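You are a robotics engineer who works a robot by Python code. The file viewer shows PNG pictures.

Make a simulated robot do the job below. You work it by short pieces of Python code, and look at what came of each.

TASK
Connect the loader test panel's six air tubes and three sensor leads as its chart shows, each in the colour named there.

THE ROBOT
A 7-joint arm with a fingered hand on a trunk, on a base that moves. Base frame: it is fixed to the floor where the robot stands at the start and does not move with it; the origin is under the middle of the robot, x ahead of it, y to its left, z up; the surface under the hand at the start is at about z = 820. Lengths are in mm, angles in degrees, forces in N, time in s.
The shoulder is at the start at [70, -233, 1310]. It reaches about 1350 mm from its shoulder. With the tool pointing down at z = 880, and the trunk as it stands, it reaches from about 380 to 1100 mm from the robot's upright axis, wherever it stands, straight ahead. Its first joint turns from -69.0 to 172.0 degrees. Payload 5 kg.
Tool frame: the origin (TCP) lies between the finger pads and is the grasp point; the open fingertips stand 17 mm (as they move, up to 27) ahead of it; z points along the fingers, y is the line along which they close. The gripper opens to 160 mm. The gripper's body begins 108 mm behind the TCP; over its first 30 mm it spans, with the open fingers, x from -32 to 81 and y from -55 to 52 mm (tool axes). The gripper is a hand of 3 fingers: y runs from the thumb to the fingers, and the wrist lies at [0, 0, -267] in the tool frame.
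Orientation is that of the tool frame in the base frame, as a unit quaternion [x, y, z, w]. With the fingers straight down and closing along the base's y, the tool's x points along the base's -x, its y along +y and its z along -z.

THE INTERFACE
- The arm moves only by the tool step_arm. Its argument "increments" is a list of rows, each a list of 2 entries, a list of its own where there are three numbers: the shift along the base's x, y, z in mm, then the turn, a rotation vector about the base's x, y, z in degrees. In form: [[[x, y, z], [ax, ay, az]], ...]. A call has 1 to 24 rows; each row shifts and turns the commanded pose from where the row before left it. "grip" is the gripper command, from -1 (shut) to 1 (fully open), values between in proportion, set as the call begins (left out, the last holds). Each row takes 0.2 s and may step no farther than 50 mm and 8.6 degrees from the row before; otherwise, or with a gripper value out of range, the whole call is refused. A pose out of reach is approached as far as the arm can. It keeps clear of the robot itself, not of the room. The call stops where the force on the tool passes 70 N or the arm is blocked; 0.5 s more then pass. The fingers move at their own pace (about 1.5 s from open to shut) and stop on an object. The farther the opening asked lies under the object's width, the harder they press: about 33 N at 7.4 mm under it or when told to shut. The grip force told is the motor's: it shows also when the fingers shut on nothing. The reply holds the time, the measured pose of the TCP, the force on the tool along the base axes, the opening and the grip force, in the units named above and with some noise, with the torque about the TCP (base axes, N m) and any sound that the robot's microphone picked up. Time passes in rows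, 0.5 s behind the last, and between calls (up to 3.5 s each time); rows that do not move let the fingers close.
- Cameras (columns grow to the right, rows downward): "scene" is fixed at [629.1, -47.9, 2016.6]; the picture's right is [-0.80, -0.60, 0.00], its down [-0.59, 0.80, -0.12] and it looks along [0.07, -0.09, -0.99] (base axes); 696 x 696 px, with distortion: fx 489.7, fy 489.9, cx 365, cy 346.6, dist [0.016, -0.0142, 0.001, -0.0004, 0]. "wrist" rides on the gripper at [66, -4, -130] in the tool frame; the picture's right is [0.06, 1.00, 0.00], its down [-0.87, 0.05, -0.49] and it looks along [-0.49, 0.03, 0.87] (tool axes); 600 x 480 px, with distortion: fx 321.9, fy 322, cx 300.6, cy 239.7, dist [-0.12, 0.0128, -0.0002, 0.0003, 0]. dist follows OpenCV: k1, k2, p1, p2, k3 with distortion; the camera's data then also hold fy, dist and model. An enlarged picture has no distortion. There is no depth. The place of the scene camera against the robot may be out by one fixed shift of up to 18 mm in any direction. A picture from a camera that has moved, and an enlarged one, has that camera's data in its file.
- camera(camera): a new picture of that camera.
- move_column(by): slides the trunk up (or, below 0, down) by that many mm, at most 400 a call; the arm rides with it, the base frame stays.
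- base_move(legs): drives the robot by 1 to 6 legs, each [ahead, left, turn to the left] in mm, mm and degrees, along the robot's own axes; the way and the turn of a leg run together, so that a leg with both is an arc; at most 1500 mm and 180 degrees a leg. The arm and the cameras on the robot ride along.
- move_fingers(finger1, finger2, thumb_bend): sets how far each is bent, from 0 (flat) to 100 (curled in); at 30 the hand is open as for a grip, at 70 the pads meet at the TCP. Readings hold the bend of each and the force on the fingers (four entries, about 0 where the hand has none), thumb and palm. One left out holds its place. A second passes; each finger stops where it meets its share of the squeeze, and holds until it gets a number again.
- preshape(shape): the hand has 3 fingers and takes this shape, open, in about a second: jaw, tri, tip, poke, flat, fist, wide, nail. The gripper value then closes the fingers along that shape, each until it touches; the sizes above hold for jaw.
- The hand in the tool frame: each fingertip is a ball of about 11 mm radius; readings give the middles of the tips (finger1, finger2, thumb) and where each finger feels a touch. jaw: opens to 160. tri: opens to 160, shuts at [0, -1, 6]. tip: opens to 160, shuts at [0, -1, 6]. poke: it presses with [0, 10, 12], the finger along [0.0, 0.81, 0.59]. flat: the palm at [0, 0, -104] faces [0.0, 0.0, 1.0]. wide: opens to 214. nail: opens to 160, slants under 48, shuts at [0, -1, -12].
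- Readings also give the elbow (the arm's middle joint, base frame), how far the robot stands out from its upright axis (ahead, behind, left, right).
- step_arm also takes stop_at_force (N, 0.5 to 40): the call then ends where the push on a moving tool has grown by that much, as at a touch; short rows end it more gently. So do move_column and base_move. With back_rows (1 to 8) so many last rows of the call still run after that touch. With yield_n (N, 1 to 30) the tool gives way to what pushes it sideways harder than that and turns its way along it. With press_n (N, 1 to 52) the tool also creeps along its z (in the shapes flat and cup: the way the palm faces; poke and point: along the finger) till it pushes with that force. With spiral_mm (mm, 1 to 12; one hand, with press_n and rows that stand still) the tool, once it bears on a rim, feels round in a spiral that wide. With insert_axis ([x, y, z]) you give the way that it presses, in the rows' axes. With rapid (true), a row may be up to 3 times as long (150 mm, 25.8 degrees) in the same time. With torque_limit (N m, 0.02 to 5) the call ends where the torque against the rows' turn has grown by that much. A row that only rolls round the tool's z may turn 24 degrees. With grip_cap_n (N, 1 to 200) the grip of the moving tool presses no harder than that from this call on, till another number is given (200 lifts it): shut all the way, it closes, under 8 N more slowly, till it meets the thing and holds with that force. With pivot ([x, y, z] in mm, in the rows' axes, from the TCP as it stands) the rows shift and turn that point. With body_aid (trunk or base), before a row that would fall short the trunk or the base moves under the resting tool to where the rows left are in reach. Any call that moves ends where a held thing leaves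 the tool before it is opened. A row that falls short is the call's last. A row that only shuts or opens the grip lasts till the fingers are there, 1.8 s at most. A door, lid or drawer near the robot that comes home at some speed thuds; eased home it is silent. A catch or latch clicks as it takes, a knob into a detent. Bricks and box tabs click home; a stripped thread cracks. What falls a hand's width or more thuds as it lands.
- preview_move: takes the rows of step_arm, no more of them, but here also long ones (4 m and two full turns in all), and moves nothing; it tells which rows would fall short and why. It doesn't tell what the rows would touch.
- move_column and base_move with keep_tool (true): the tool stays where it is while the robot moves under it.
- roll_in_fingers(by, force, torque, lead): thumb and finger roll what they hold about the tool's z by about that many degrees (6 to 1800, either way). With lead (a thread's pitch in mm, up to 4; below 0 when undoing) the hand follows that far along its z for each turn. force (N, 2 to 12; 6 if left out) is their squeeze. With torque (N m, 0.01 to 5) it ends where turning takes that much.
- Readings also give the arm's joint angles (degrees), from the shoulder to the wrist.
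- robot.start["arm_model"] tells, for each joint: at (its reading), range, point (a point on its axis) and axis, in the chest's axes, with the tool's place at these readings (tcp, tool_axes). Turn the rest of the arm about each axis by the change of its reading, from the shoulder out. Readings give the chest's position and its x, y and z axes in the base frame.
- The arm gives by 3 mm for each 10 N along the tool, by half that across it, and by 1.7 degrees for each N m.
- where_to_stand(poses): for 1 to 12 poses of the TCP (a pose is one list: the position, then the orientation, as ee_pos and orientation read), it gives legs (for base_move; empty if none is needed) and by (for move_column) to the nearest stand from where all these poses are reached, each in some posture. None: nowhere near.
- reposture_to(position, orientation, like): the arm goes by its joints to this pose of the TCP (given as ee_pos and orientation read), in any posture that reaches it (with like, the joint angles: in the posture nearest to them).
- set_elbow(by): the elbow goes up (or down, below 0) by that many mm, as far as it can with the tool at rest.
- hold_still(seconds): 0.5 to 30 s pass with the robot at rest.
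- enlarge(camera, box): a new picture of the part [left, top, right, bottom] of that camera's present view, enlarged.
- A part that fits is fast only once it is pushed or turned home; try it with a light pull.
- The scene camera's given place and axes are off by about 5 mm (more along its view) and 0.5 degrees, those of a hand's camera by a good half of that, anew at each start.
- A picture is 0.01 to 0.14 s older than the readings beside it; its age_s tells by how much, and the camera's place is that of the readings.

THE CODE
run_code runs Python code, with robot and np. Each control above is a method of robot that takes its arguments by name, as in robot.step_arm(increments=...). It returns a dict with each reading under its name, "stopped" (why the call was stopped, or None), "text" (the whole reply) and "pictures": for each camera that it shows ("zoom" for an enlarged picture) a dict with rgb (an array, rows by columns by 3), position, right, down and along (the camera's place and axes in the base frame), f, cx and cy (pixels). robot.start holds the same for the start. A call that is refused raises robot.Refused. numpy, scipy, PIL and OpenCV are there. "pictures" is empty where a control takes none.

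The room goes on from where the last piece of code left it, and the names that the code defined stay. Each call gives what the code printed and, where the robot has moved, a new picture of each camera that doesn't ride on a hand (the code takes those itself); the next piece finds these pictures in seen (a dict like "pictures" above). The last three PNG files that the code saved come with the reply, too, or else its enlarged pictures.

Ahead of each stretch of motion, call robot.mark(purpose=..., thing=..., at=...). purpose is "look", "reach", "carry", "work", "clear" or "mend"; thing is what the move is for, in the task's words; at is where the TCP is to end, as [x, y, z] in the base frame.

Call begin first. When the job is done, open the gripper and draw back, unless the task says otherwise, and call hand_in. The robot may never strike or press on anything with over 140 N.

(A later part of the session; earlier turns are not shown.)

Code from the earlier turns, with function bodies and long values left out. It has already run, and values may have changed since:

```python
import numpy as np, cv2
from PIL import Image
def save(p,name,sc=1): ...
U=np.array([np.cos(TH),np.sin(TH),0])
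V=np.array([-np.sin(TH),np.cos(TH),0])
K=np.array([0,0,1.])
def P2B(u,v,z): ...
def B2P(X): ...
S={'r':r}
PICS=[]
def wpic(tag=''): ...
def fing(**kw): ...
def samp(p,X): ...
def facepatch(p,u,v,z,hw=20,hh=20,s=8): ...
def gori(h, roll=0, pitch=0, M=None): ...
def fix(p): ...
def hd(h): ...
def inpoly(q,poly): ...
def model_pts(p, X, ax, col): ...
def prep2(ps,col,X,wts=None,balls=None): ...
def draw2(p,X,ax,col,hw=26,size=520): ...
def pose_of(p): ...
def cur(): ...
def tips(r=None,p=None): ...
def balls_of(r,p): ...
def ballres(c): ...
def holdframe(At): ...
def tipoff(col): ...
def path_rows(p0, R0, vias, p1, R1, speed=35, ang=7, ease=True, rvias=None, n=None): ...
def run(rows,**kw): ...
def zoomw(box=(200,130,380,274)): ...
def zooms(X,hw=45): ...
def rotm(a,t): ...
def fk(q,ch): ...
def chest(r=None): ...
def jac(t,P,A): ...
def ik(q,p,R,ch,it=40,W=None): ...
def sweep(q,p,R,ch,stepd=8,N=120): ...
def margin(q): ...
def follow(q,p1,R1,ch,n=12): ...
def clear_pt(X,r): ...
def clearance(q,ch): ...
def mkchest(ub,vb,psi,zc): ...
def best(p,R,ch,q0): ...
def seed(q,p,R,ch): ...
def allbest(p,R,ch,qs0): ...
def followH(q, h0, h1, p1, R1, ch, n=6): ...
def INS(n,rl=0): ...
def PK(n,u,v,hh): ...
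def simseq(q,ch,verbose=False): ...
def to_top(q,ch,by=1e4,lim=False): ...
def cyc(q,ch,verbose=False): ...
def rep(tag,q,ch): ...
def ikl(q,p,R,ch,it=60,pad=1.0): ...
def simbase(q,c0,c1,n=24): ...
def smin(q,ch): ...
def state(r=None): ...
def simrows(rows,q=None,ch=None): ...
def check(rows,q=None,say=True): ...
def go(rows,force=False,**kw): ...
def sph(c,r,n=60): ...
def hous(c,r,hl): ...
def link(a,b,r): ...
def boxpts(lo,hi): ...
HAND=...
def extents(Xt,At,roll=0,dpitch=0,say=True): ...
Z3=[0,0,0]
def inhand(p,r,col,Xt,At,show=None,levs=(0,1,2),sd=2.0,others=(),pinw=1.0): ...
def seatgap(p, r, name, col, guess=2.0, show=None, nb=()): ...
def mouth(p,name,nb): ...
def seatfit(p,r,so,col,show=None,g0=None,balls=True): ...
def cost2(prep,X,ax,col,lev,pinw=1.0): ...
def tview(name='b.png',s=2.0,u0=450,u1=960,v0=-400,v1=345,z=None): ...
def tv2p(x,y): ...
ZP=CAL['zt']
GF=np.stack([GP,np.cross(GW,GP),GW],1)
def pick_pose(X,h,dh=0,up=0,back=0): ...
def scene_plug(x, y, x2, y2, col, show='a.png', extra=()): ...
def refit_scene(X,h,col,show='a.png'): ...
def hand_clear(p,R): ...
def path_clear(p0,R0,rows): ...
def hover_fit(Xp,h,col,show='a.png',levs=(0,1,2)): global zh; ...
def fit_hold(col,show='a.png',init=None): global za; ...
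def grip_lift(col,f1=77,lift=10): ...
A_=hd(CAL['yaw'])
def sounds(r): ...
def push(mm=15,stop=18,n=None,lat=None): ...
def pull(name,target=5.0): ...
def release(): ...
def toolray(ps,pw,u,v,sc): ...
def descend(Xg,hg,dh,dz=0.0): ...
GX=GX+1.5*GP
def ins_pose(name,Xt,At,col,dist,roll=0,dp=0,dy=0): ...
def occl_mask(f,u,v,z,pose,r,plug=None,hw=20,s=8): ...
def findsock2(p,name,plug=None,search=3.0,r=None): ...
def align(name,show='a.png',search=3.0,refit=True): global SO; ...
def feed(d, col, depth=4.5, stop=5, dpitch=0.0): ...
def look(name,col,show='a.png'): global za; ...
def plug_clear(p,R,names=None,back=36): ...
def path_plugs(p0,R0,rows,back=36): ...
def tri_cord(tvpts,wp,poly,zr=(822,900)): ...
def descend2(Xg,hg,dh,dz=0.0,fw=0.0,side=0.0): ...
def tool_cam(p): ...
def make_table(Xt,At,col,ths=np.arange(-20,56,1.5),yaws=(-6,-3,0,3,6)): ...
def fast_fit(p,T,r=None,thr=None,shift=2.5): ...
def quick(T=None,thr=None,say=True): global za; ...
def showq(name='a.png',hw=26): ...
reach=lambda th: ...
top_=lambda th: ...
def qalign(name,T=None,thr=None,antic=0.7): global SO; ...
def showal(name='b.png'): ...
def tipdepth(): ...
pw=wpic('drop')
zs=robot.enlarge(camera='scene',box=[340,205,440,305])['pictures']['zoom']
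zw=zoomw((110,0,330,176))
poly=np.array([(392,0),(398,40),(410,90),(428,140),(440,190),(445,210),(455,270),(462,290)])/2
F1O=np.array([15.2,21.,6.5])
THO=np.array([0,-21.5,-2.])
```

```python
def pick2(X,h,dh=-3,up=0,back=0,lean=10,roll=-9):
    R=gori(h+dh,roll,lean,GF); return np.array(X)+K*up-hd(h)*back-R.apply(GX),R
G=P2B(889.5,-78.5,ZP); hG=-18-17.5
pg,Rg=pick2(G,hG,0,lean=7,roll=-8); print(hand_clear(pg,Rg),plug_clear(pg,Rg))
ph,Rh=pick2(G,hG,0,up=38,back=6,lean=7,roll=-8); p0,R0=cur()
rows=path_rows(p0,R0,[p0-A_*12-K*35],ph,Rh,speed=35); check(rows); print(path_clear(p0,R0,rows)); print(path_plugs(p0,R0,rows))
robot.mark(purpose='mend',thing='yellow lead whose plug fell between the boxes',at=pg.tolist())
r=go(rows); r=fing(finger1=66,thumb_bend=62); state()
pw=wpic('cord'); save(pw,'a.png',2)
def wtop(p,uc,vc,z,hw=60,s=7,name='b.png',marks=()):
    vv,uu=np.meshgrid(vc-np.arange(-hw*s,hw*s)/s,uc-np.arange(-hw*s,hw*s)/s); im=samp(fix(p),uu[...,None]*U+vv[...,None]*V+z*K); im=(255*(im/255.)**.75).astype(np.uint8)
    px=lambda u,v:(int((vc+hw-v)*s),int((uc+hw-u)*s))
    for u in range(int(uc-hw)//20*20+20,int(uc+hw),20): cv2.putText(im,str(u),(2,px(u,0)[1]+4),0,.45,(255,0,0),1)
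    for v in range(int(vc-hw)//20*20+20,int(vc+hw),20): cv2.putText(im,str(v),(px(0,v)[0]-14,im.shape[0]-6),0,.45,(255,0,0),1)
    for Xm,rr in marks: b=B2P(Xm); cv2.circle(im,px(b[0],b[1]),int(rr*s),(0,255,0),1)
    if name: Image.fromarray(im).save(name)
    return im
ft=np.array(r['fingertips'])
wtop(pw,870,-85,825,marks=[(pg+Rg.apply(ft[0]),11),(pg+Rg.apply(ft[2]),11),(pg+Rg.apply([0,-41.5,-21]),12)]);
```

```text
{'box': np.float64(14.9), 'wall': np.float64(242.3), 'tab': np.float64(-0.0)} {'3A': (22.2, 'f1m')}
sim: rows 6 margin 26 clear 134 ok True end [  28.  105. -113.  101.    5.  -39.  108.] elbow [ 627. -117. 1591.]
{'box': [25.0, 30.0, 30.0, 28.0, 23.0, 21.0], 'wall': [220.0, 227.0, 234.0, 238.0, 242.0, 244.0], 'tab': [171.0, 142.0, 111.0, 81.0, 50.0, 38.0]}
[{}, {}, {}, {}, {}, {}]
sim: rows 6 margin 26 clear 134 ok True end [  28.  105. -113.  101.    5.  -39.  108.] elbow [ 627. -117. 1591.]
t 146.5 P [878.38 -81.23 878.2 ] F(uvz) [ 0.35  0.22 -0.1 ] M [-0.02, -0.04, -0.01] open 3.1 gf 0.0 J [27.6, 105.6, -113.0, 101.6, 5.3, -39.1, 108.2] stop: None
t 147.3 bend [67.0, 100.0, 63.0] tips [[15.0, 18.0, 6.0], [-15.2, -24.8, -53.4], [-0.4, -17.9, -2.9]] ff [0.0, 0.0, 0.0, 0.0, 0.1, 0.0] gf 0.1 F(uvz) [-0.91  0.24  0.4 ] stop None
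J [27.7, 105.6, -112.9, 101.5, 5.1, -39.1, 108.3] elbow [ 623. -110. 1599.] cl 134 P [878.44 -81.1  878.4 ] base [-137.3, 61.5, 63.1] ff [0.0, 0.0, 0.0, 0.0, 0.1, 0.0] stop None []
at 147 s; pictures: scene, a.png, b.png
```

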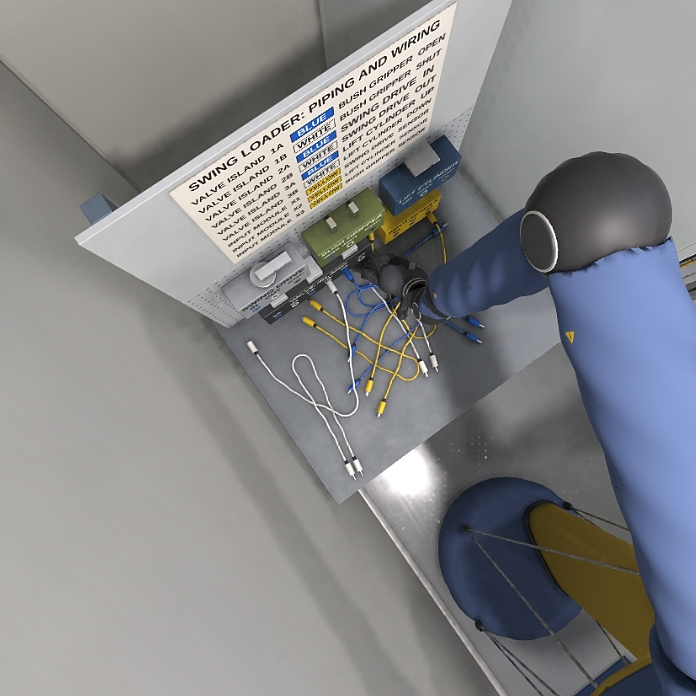

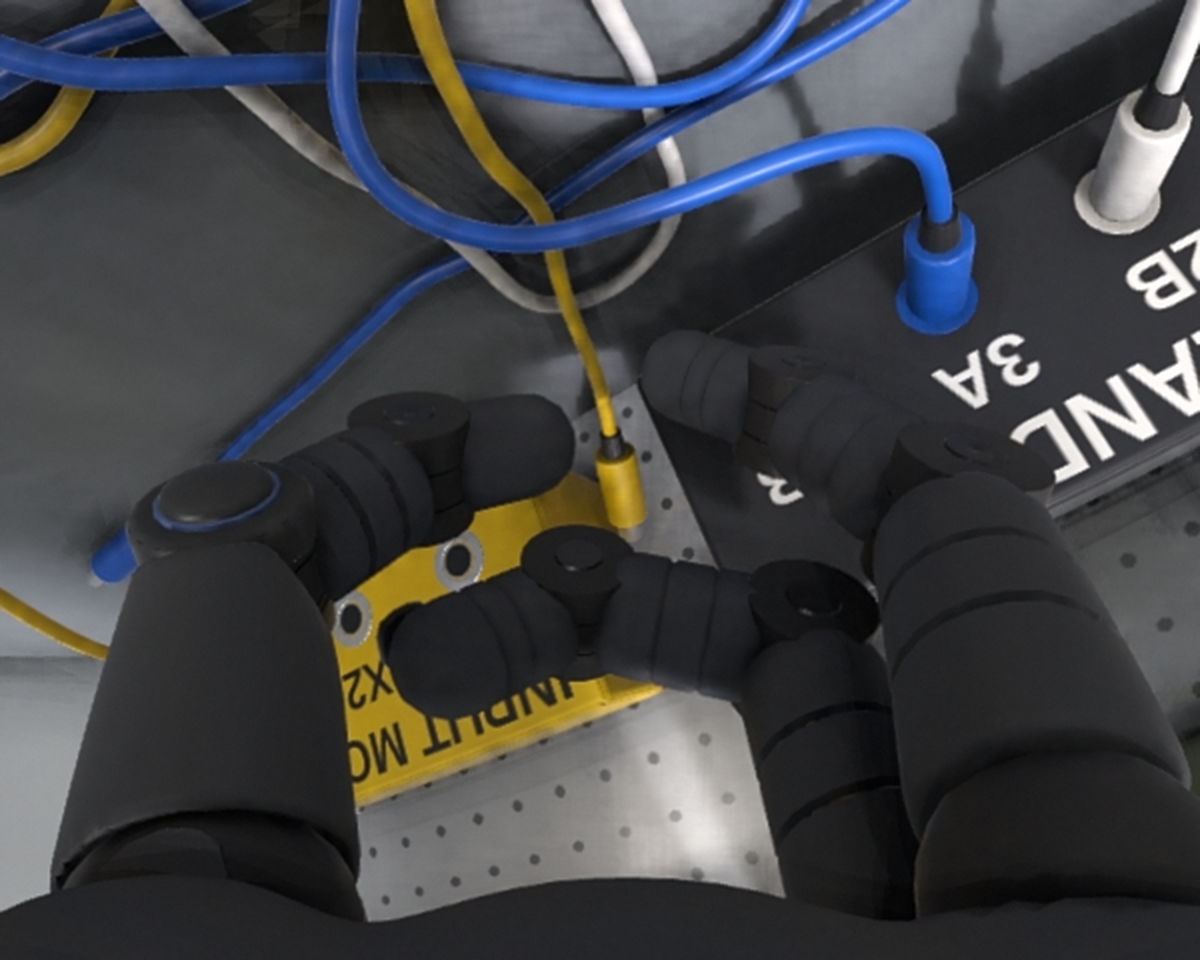

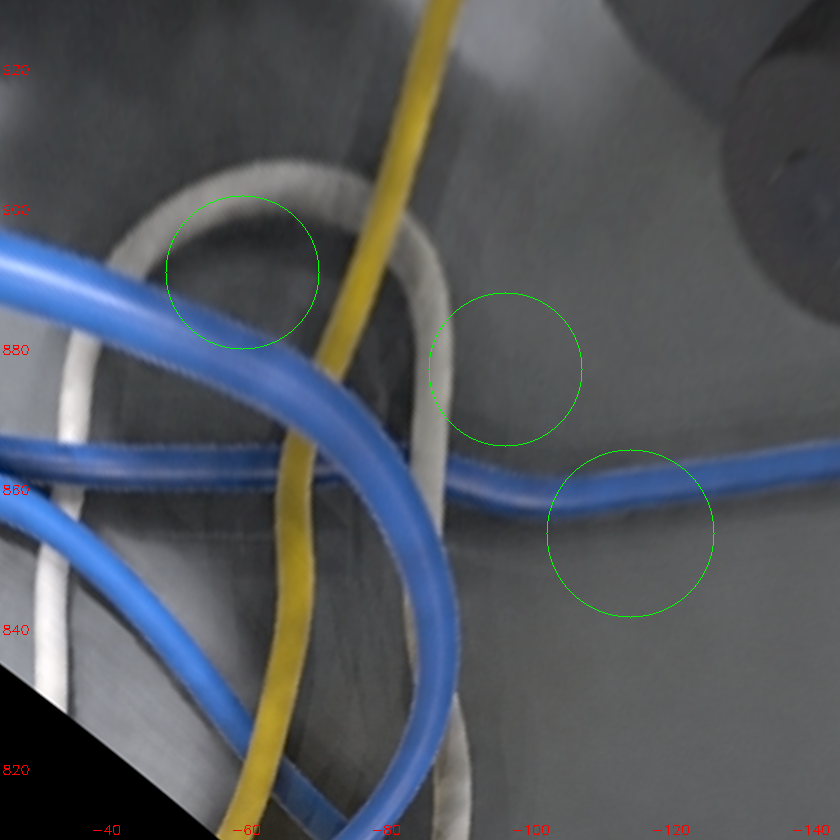

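```python
pg=pg-V*1.5-K*0.8; p0,R0=cur()
pts=[pg+K*22+A_*2,pg+K*9+A_*1.5,pg+K*3,pg]; rows=[]; a=p0; rv=np.degrees((Rg*R0.inv()).as_rotvec())
for i,b in enumerate(pts): rows.append([(b-a).tolist(),rv.tolist() if i==0 else Z3]); a=b
r=go(rows); print(B2P(cur()[0]-pg),r['finger forces'],r.get('touch'))
z1=zoomw((180,130,420,322))
r=fing(finger1=78,thumb_bend=64); print(r.get('touch'))
z2=zoomw((180,130,420,322)); Image.fromarray(np.hstack([(255*(np.asarray(z['rgb'])/255.)**.7).astype(np.uint8) for z in (z1,z2)])).save('a.png')
```

```text
sim: rows 4 margin 32 clear 126 ok True end [  27.  101. -115.   97.    7.  -39.  110.] elbow [ 639.  -99. 1555.]
t 148.5 P [887.59 -86.5  839.8 ] F(uvz) [ 0.21 -0.98  3.9 ] M [-0.04, 0.09, 0.0] open 24.9 gf 0.2 J [26.9, 101.0, -115.1, 97.0, 7.5, -39.0, 110.3] stop: None
[ 1.08 -0.95  1.83] [1.1, 0.0, 0.0, 0.1, 0.0, 0.0] [[21.2, 15.9, 17.9], None, None]
t 149.3 bend [73.0, 100.0, 65.0] tips [[15.2, 3.9, 0.1], [-15.2, -24.8, -53.4], [0.3, -14.1, -3.6]] ff [6.9, 0.0, 0.0, 0.1, 0.0, 0.0] gf 3.3 F(uvz) [1.65 2.09 7.1 ] stop None
[[21.1, -0.4, 10.3], None, None]
at 149 s; pictures: scene, a.png
```

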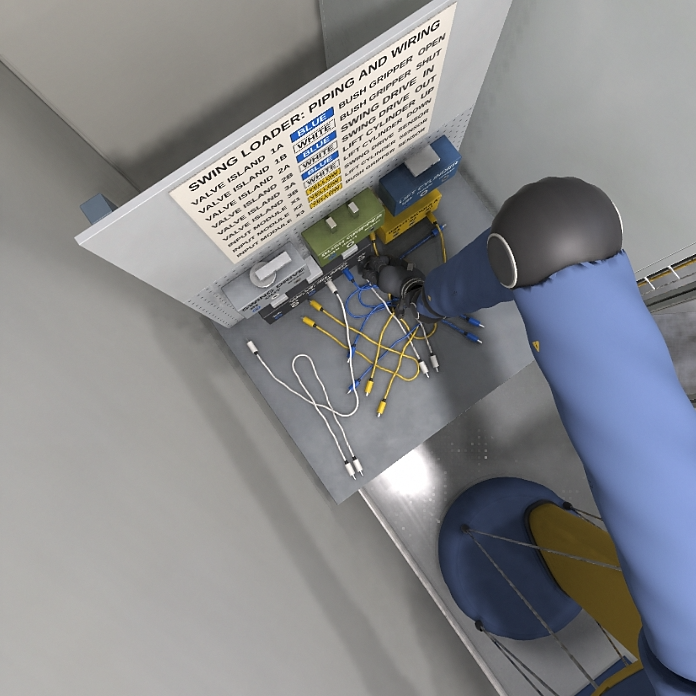

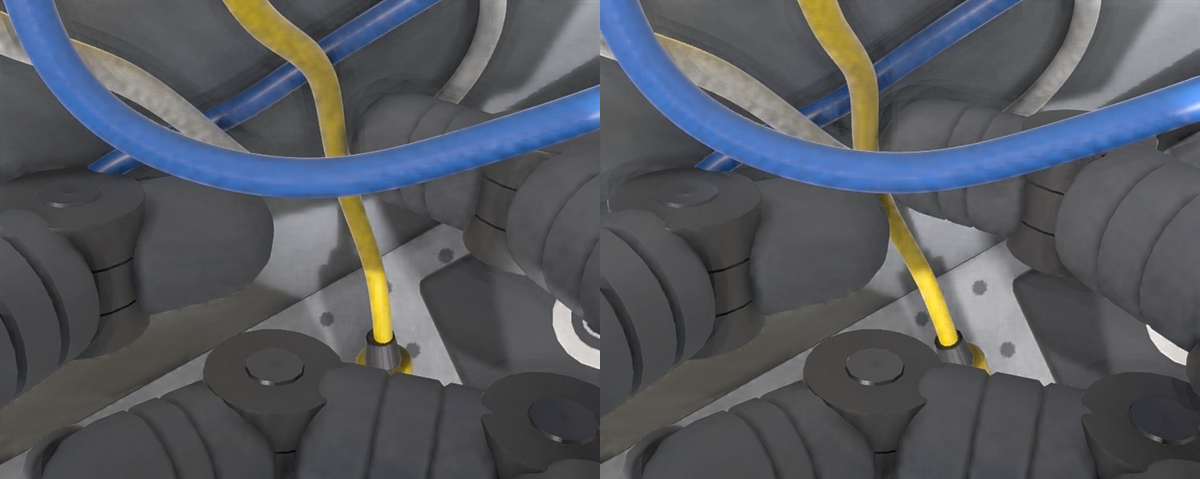

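```python
r=fing(finger1=80,thumb_bend=68); print(r.get('touch'))
z2=zoomw((180,130,420,322)); Image.fromarray((255*(np.asarray(z2['rgb'])/255.)**.7).astype(np.uint8)).resize((1200,958),Image.LANCZOS).save('a.png')
```

```text
t 150.2 bend [75.0, 100.0, 67.0] tips [[15.7, 1.9, -2.0], [-15.2, -24.8, -53.4], [-0.2, -12.6, -1.3]] ff [5.9, 0.0, 0.0, 0.1, 0.0, 0.1] gf 3.1 F(uvz) [1.2  1.85 6.2 ] stop None
[[21.2, -4.5, 9.1], None, None]
at 150 s; pictures: scene, a.png
```

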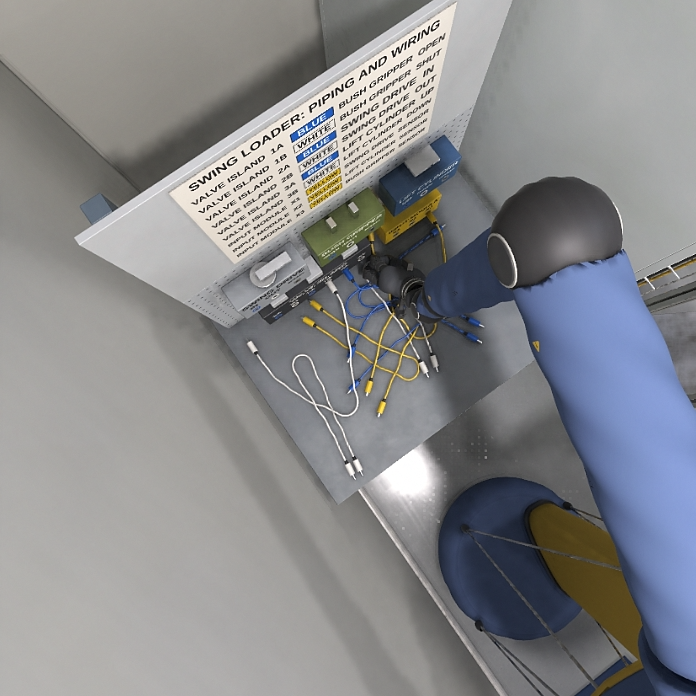

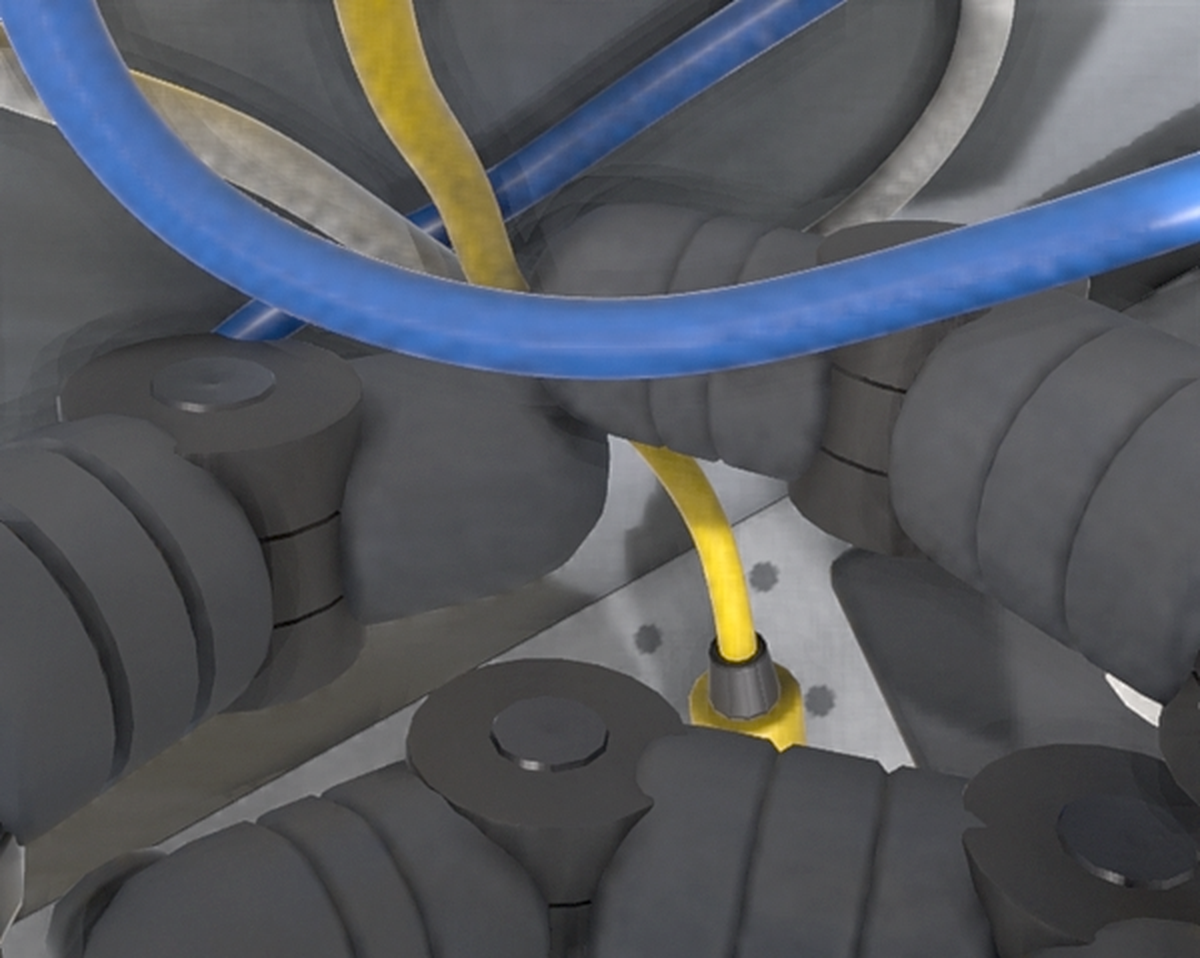

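```python
r=fing(finger1=84,thumb_bend=71); print(r.get('touch'))
t,R=cur(); ft=np.array(r['fingertips']); print(B2P(t+R.apply(ft[0])),B2P(t+R.apply(ft[2])),[None if q is None else B2P(t+R.apply(q)) for q in r.get('touch',[])])
z2=zoomw((180,130,420,322)); Image.fromarray((255*(np.asarray(z2['rgb'])/255.)**.7).astype(np.uint8)).resize((1200,958),Image.LANCZOS).save('a.png')
```

```text
t 151.1 bend [74.0, 100.0, 69.0] tips [[14.7, 2.5, -2.2], [-15.2, -24.8, -53.4], [-0.3, -10.1, -0.6]] ff [5.3, 0.0, 0.1, 0.0, 0.0, 0.1] gf 2.8 F(uvz) [-0.92 -0.4   5.7 ] stop None
[[20.9, -1.5, 8.8], None, None]
[878.77 -74.7  832.91] [882.62 -93.84 835.2 ] [array([880.73, -74.56, 819.81]), None, None]
at 151 s; pictures: scene, a.png
```

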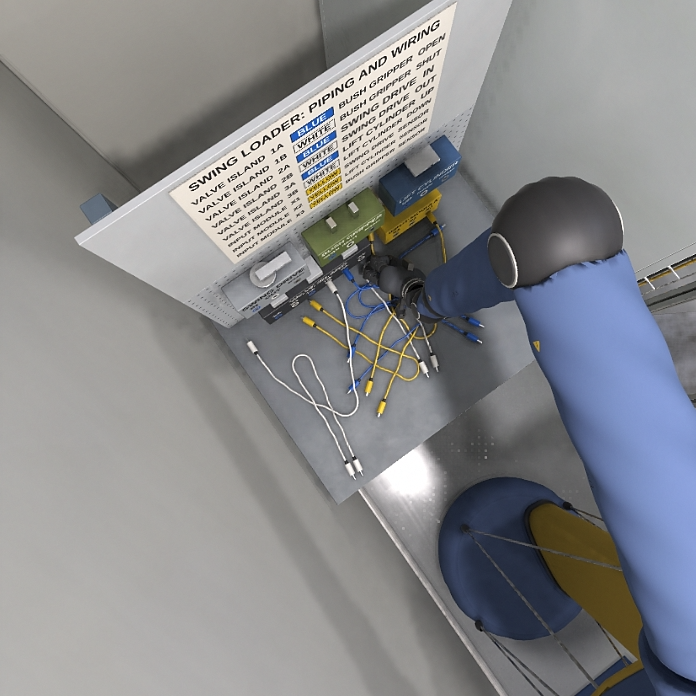

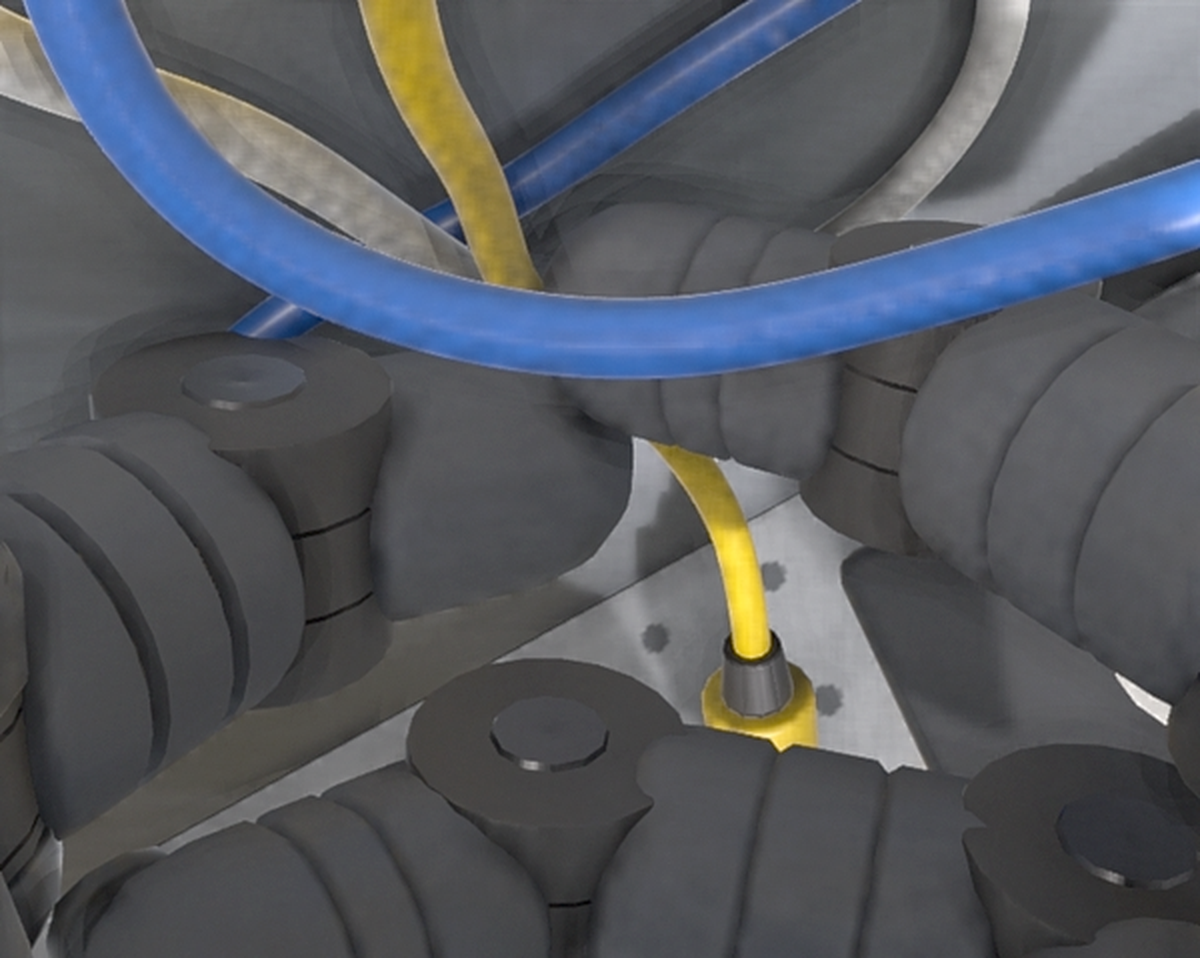

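```python
p0,R0=cur(); p1=p0-U*48-V*66+K*.8
robot.mark(purpose='mend',thing='yellow lead, drawn out of the gap',at=p1.tolist())
rows=path_rows(p0,R0,[p0-U*17-V*38+K*.8],p1,R0,speed=13); print(path_clear(p0,R0,rows))
r=go(rows); print(r['finger forces'],r.get('touch'))
pw=wpic('drag'); save(pw,'a.png',1.6); tview('b.png');
```

```text
{'box': [17.0, 20.0, 26.0, 32.0, 40.0, 49.0, 59.0, 63.0], 'wall': [232.0, 221.0, 210.0, 200.0, 191.0, 183.0, 176.0, 173.0], 'tab': [1.0, 1.0, 1.0, 1.0, 1.0, 1.0, 1.0, 1.0]}
sim: rows 8 margin 25 clear 128 ok True end [  23.  100. -122.  100.   20.  -42.  108.] elbow [ 639.  -95. 1553.]
t 153.0 P [ 842.94 -151.74  840.9 ] F(uvz) [1.97 0.41 4.8 ] M [0.03, -0.03, -0.03] open 4.9 gf 1.9 J [21.9, 100.2, -121.2, 99.9, 19.7, -42.0, 108.8] stop: None
[3.8, 0.1, 0.0, 0.0, 0.0, 0.0] [[21.2, -2.7, 9.6], None, None]
at 153 s; pictures: scene, a.png, b.png
```

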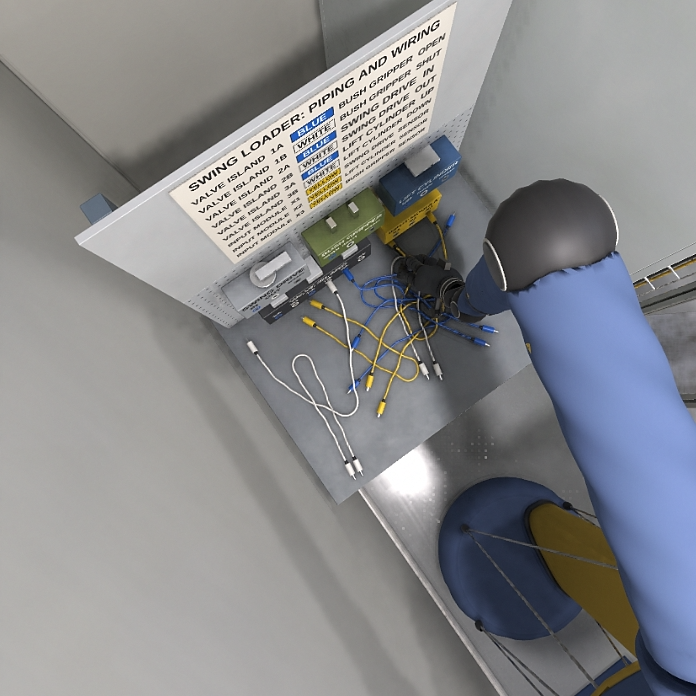

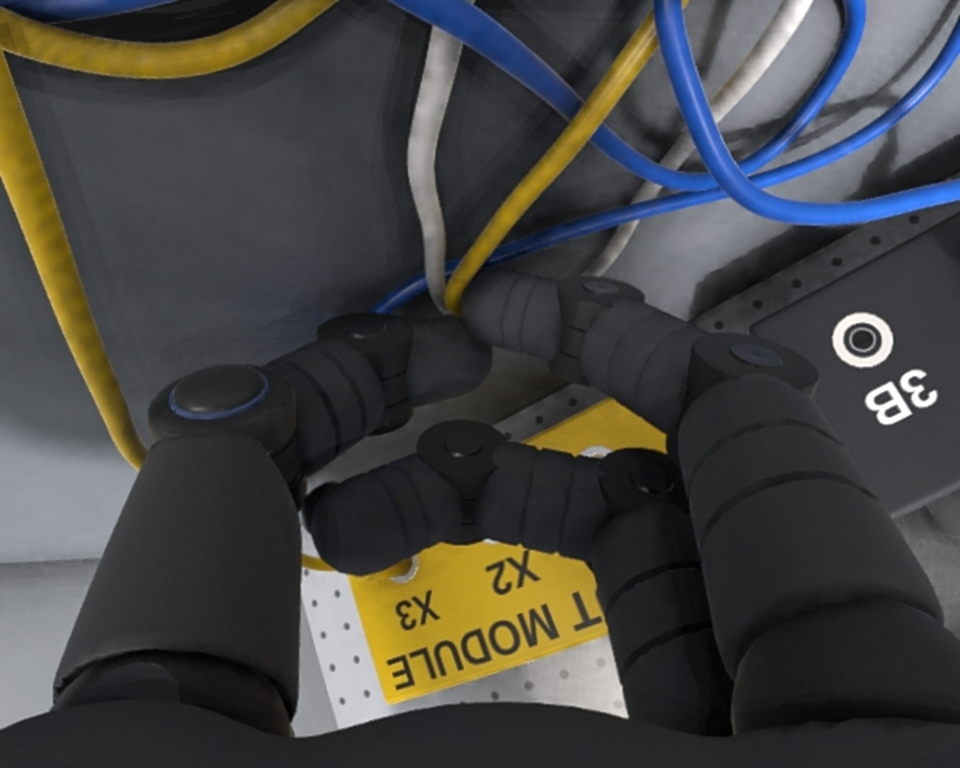

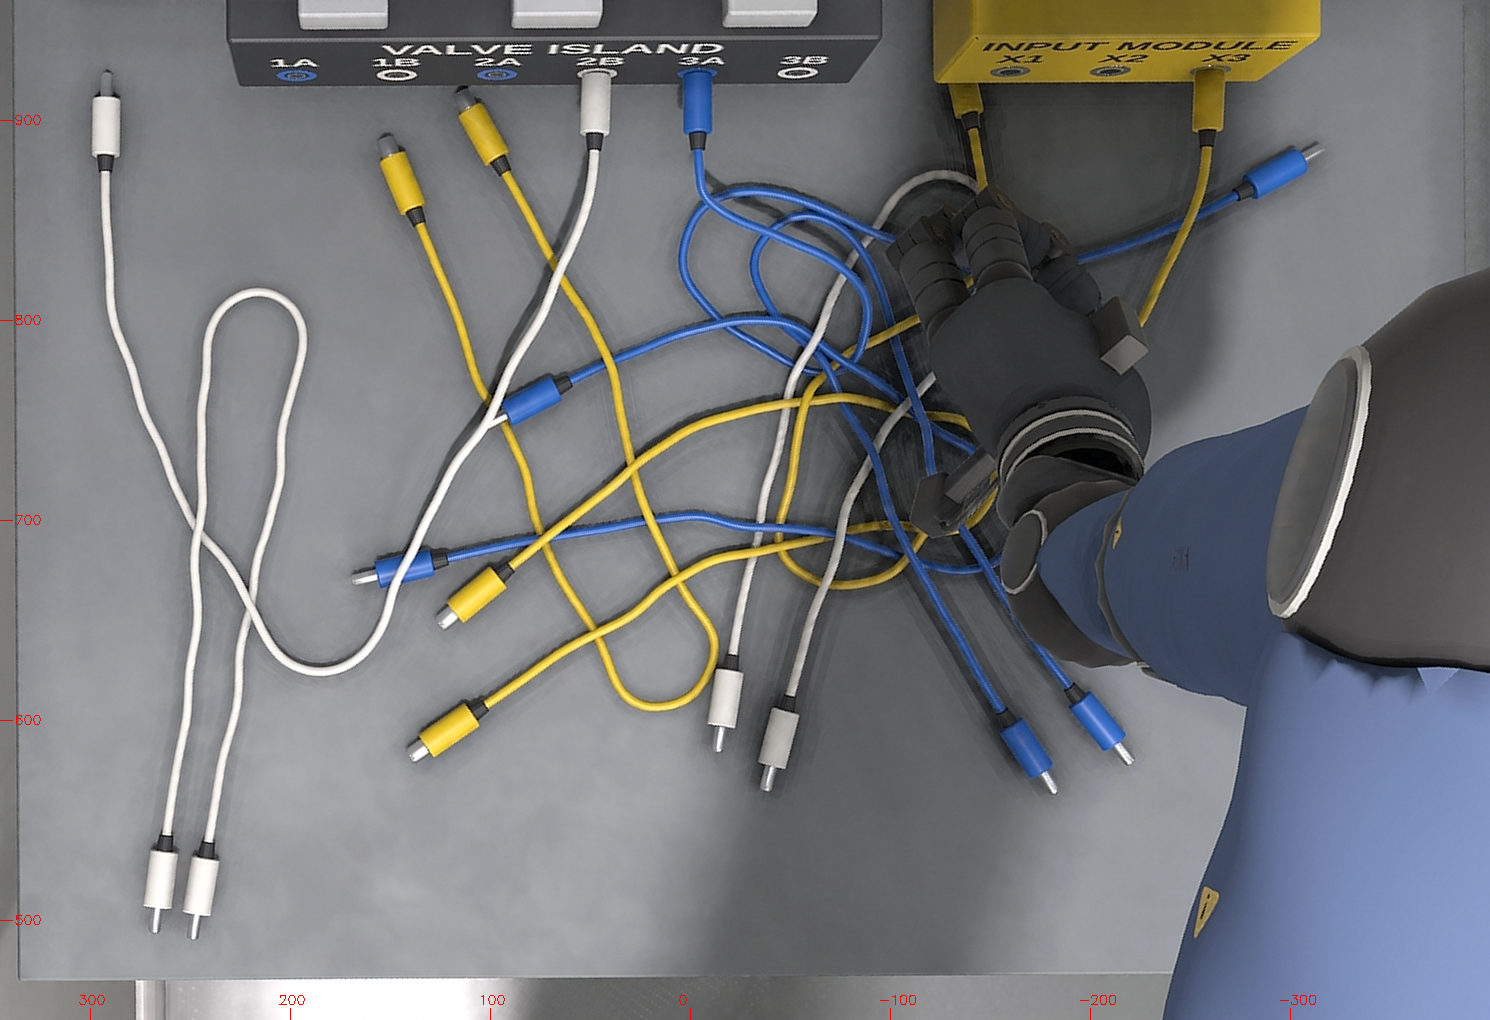

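```python
p0,R0=cur(); p1=p0-U*46+V*6
rows=path_rows(p0,R0,[],p1,R0,speed=13); r=go(rows); print(r['finger forces'],r.get('touch'))
r=fing(finger1=65,thumb_bend=61)
pw=wpic('drag'); save(pw,'a.png',1.6); tview('b.png');
```

```text
sim: rows 5 margin 25 clear 139 ok True end [  21.  100. -122.  105.   23.  -47.  106.] elbow [ 640.  -92. 1550.]
t 154.9 P [ 796.78 -147.32  839.8 ] F(uvz) [3.8  0.57 7.5 ] M [0.04, -0.02, -0.04] open 4.9 gf 3.1 J [20.7, 99.9, -121.5, 104.8, 22.9, -46.8, 106.3] stop: None
[6.7, 0.1, 0.0, 0.0, 0.1, 0.0] [[20.8, -2.6, 9.6], None, None]
t 156.0 bend [64.0, 100.0, 63.0] tips [[14.3, 21.8, 5.5], [-15.2, -24.8, -53.4], [0.9, -17.0, -4.3]] ff [0.0, 0.0, 0.0, 0.1, 0.1, 0.0] gf 0.1 F(uvz) [2.13 0.57 4.5 ] stop None
at 156 s; pictures: scene, a.png, b.png
```

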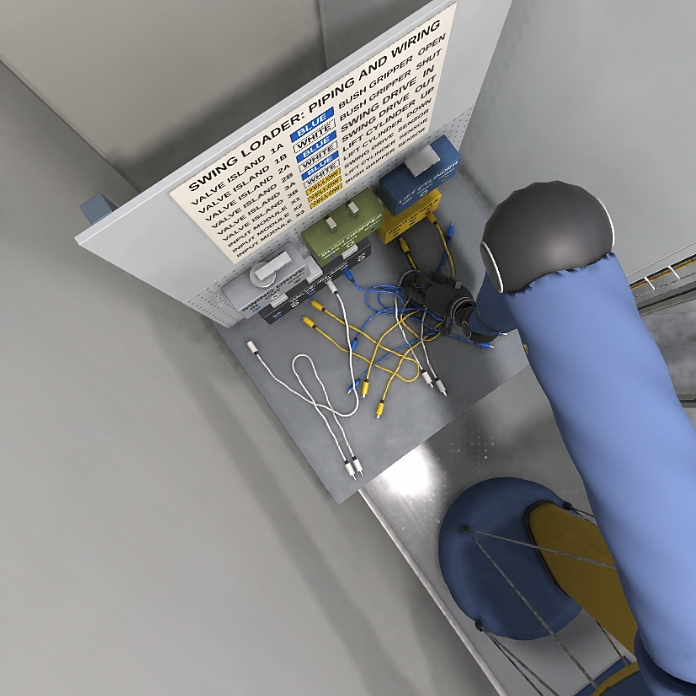

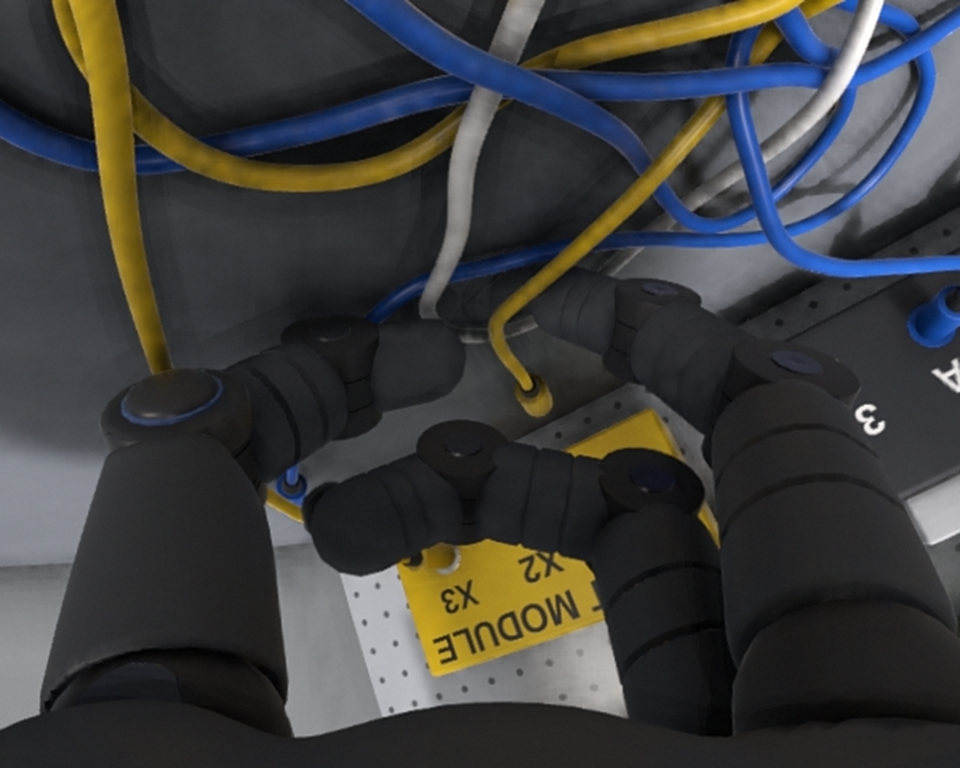

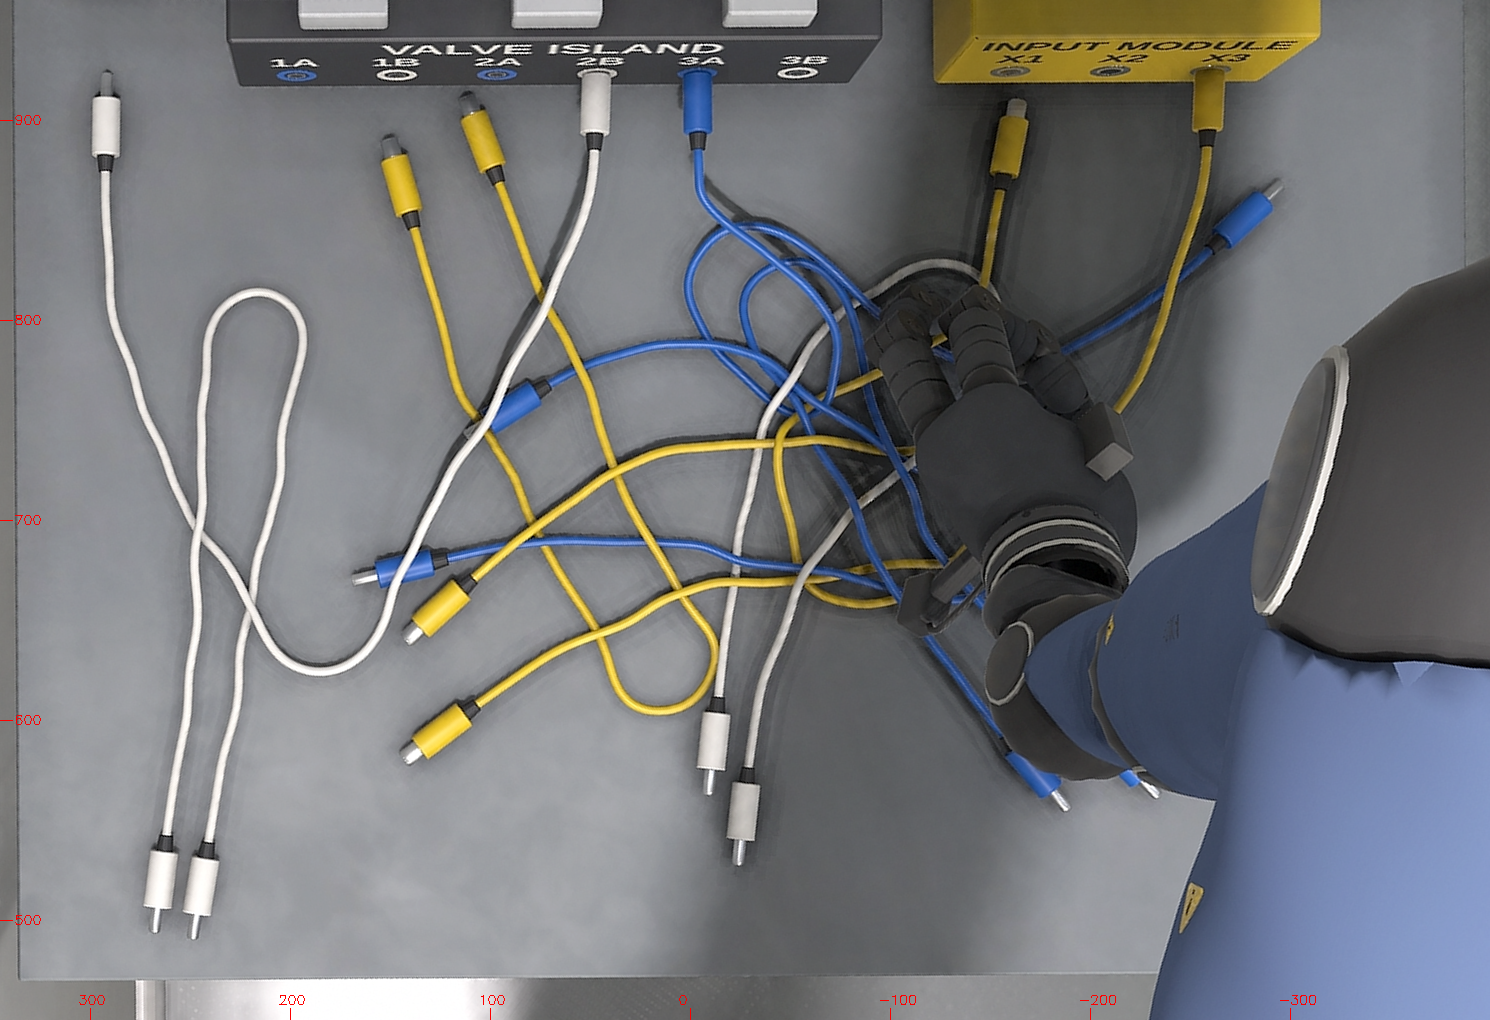

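```python
Xp,h=scene_plug(1003,182,1018,100,'y',show='b.png')
pd=[p for p in PICS if p.get('tag')=='drop'][-1]
im=facepatch(fix(pd),912,-20,1045,hw=130,hh=60,s=5).copy()
for zz in (1000,1080,1090): y=int(300+(1045-zz)*5); cv2.line(im,(0,y),(im.shape[1],y),(255,0,0),1)
Image.fromarray(im).save('a.png')
```

```text
plug [ 886.2  -159.66  826.63] heading rel -10.4
at 156 s; pictures: b.png, a.png
```

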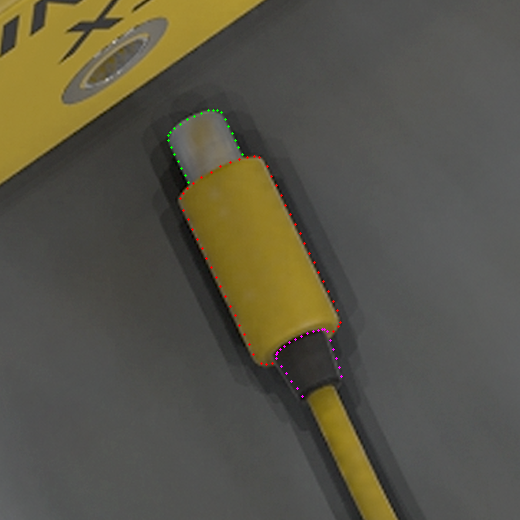

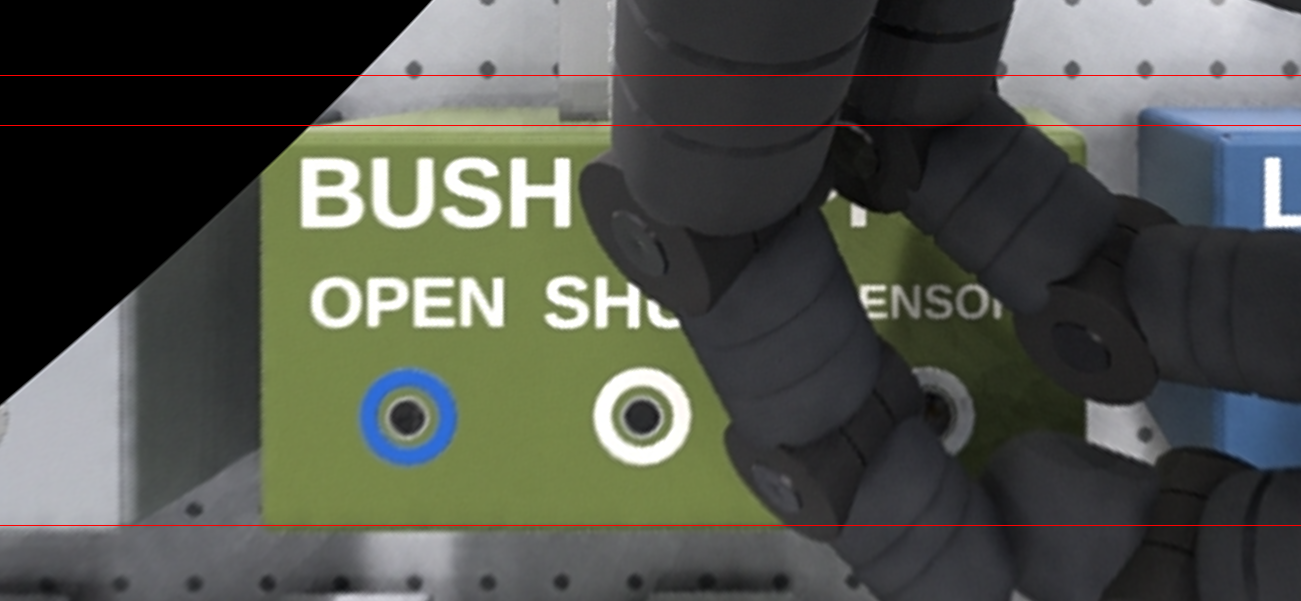

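```python
LEAN,ROLL=8,-3
def pick2(X,h,dh=-3,up=0,back=0,lean=None,roll=None):
    R=gori(h+dh,ROLL if roll is None else roll,LEAN if lean is None else lean,GF); return np.array(X)+K*up-hd(h)*back-R.apply(GX),R
p0,R0=cur(); ph,Rh=pick2(Xp,h,up=27,back=4); pg,Rg=pick2(Xp,h); print(hand_clear(pg,Rg),plug_clear(pg,Rg))
robot.mark(purpose='mend',thing='yellow plug, picked up again',at=pg.tolist())
rows=path_rows(p0,R0,[p0+K*22+U*3,ph+K*8-U*35+V*3],ph,Rh,speed=28); print(path_clear(p0,R0,rows))
r=go(rows); state(); print(r['fingertips'])
x=hover_fit(Xp,h,'y'); tview('b.png');
```

```text
{'box': np.float64(21.6), 'wall': np.float64(150.7), 'tab': np.float64(-3.5)} {}
{'box': [106.0, 87.0, 62.0, 36.0, 26.0], 'wall': [179.0, 170.0, 159.0, 153.0, 151.0], 'tab': [16.0, 30.0, 33.0, 28.0, 24.0]}
sim: rows 5 margin 22 clear 122 ok True end [  19.  100. -125.   95.   34.  -37.  104.] elbow [ 640.  -92. 1552.]
t 157.4 P [ 814.94 -152.71  868.9 ] F(uvz) [ 0.31 -0.32 -0.1 ] M [0.02, 0.01, -0.02] open 29.6 gf 0.0 J [21.2, 102.8, -123.1, 104.7, 27.5, -43.5, 102.5] stop: stopped in row 4: the held thing left the tool; the commanded pose is now the measured one
J [21.2, 102.8, -123.1, 104.7, 27.5, -43.5, 102.5] elbow [ 631.  -96. 1577.] cl 154 P [ 814.94 -152.71  868.9 ] base [-137.3, 61.4, 63.1] ff [0.1, 0.0, 0.1, 0.0, 0.1, 0.1] stop stopped in row 4: the held thing left the tool; the commanded pose is now the measured one []
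[[15.4, 21.0, 6.3], [-15.2, -24.8, -53.4], [0.4, -21.1, -1.7]]
hover fit: along,lateral,turn [-7.78  2.4  -0.68] cost -0.23
at 157 s; pictures: scene, a.png, b.png
```

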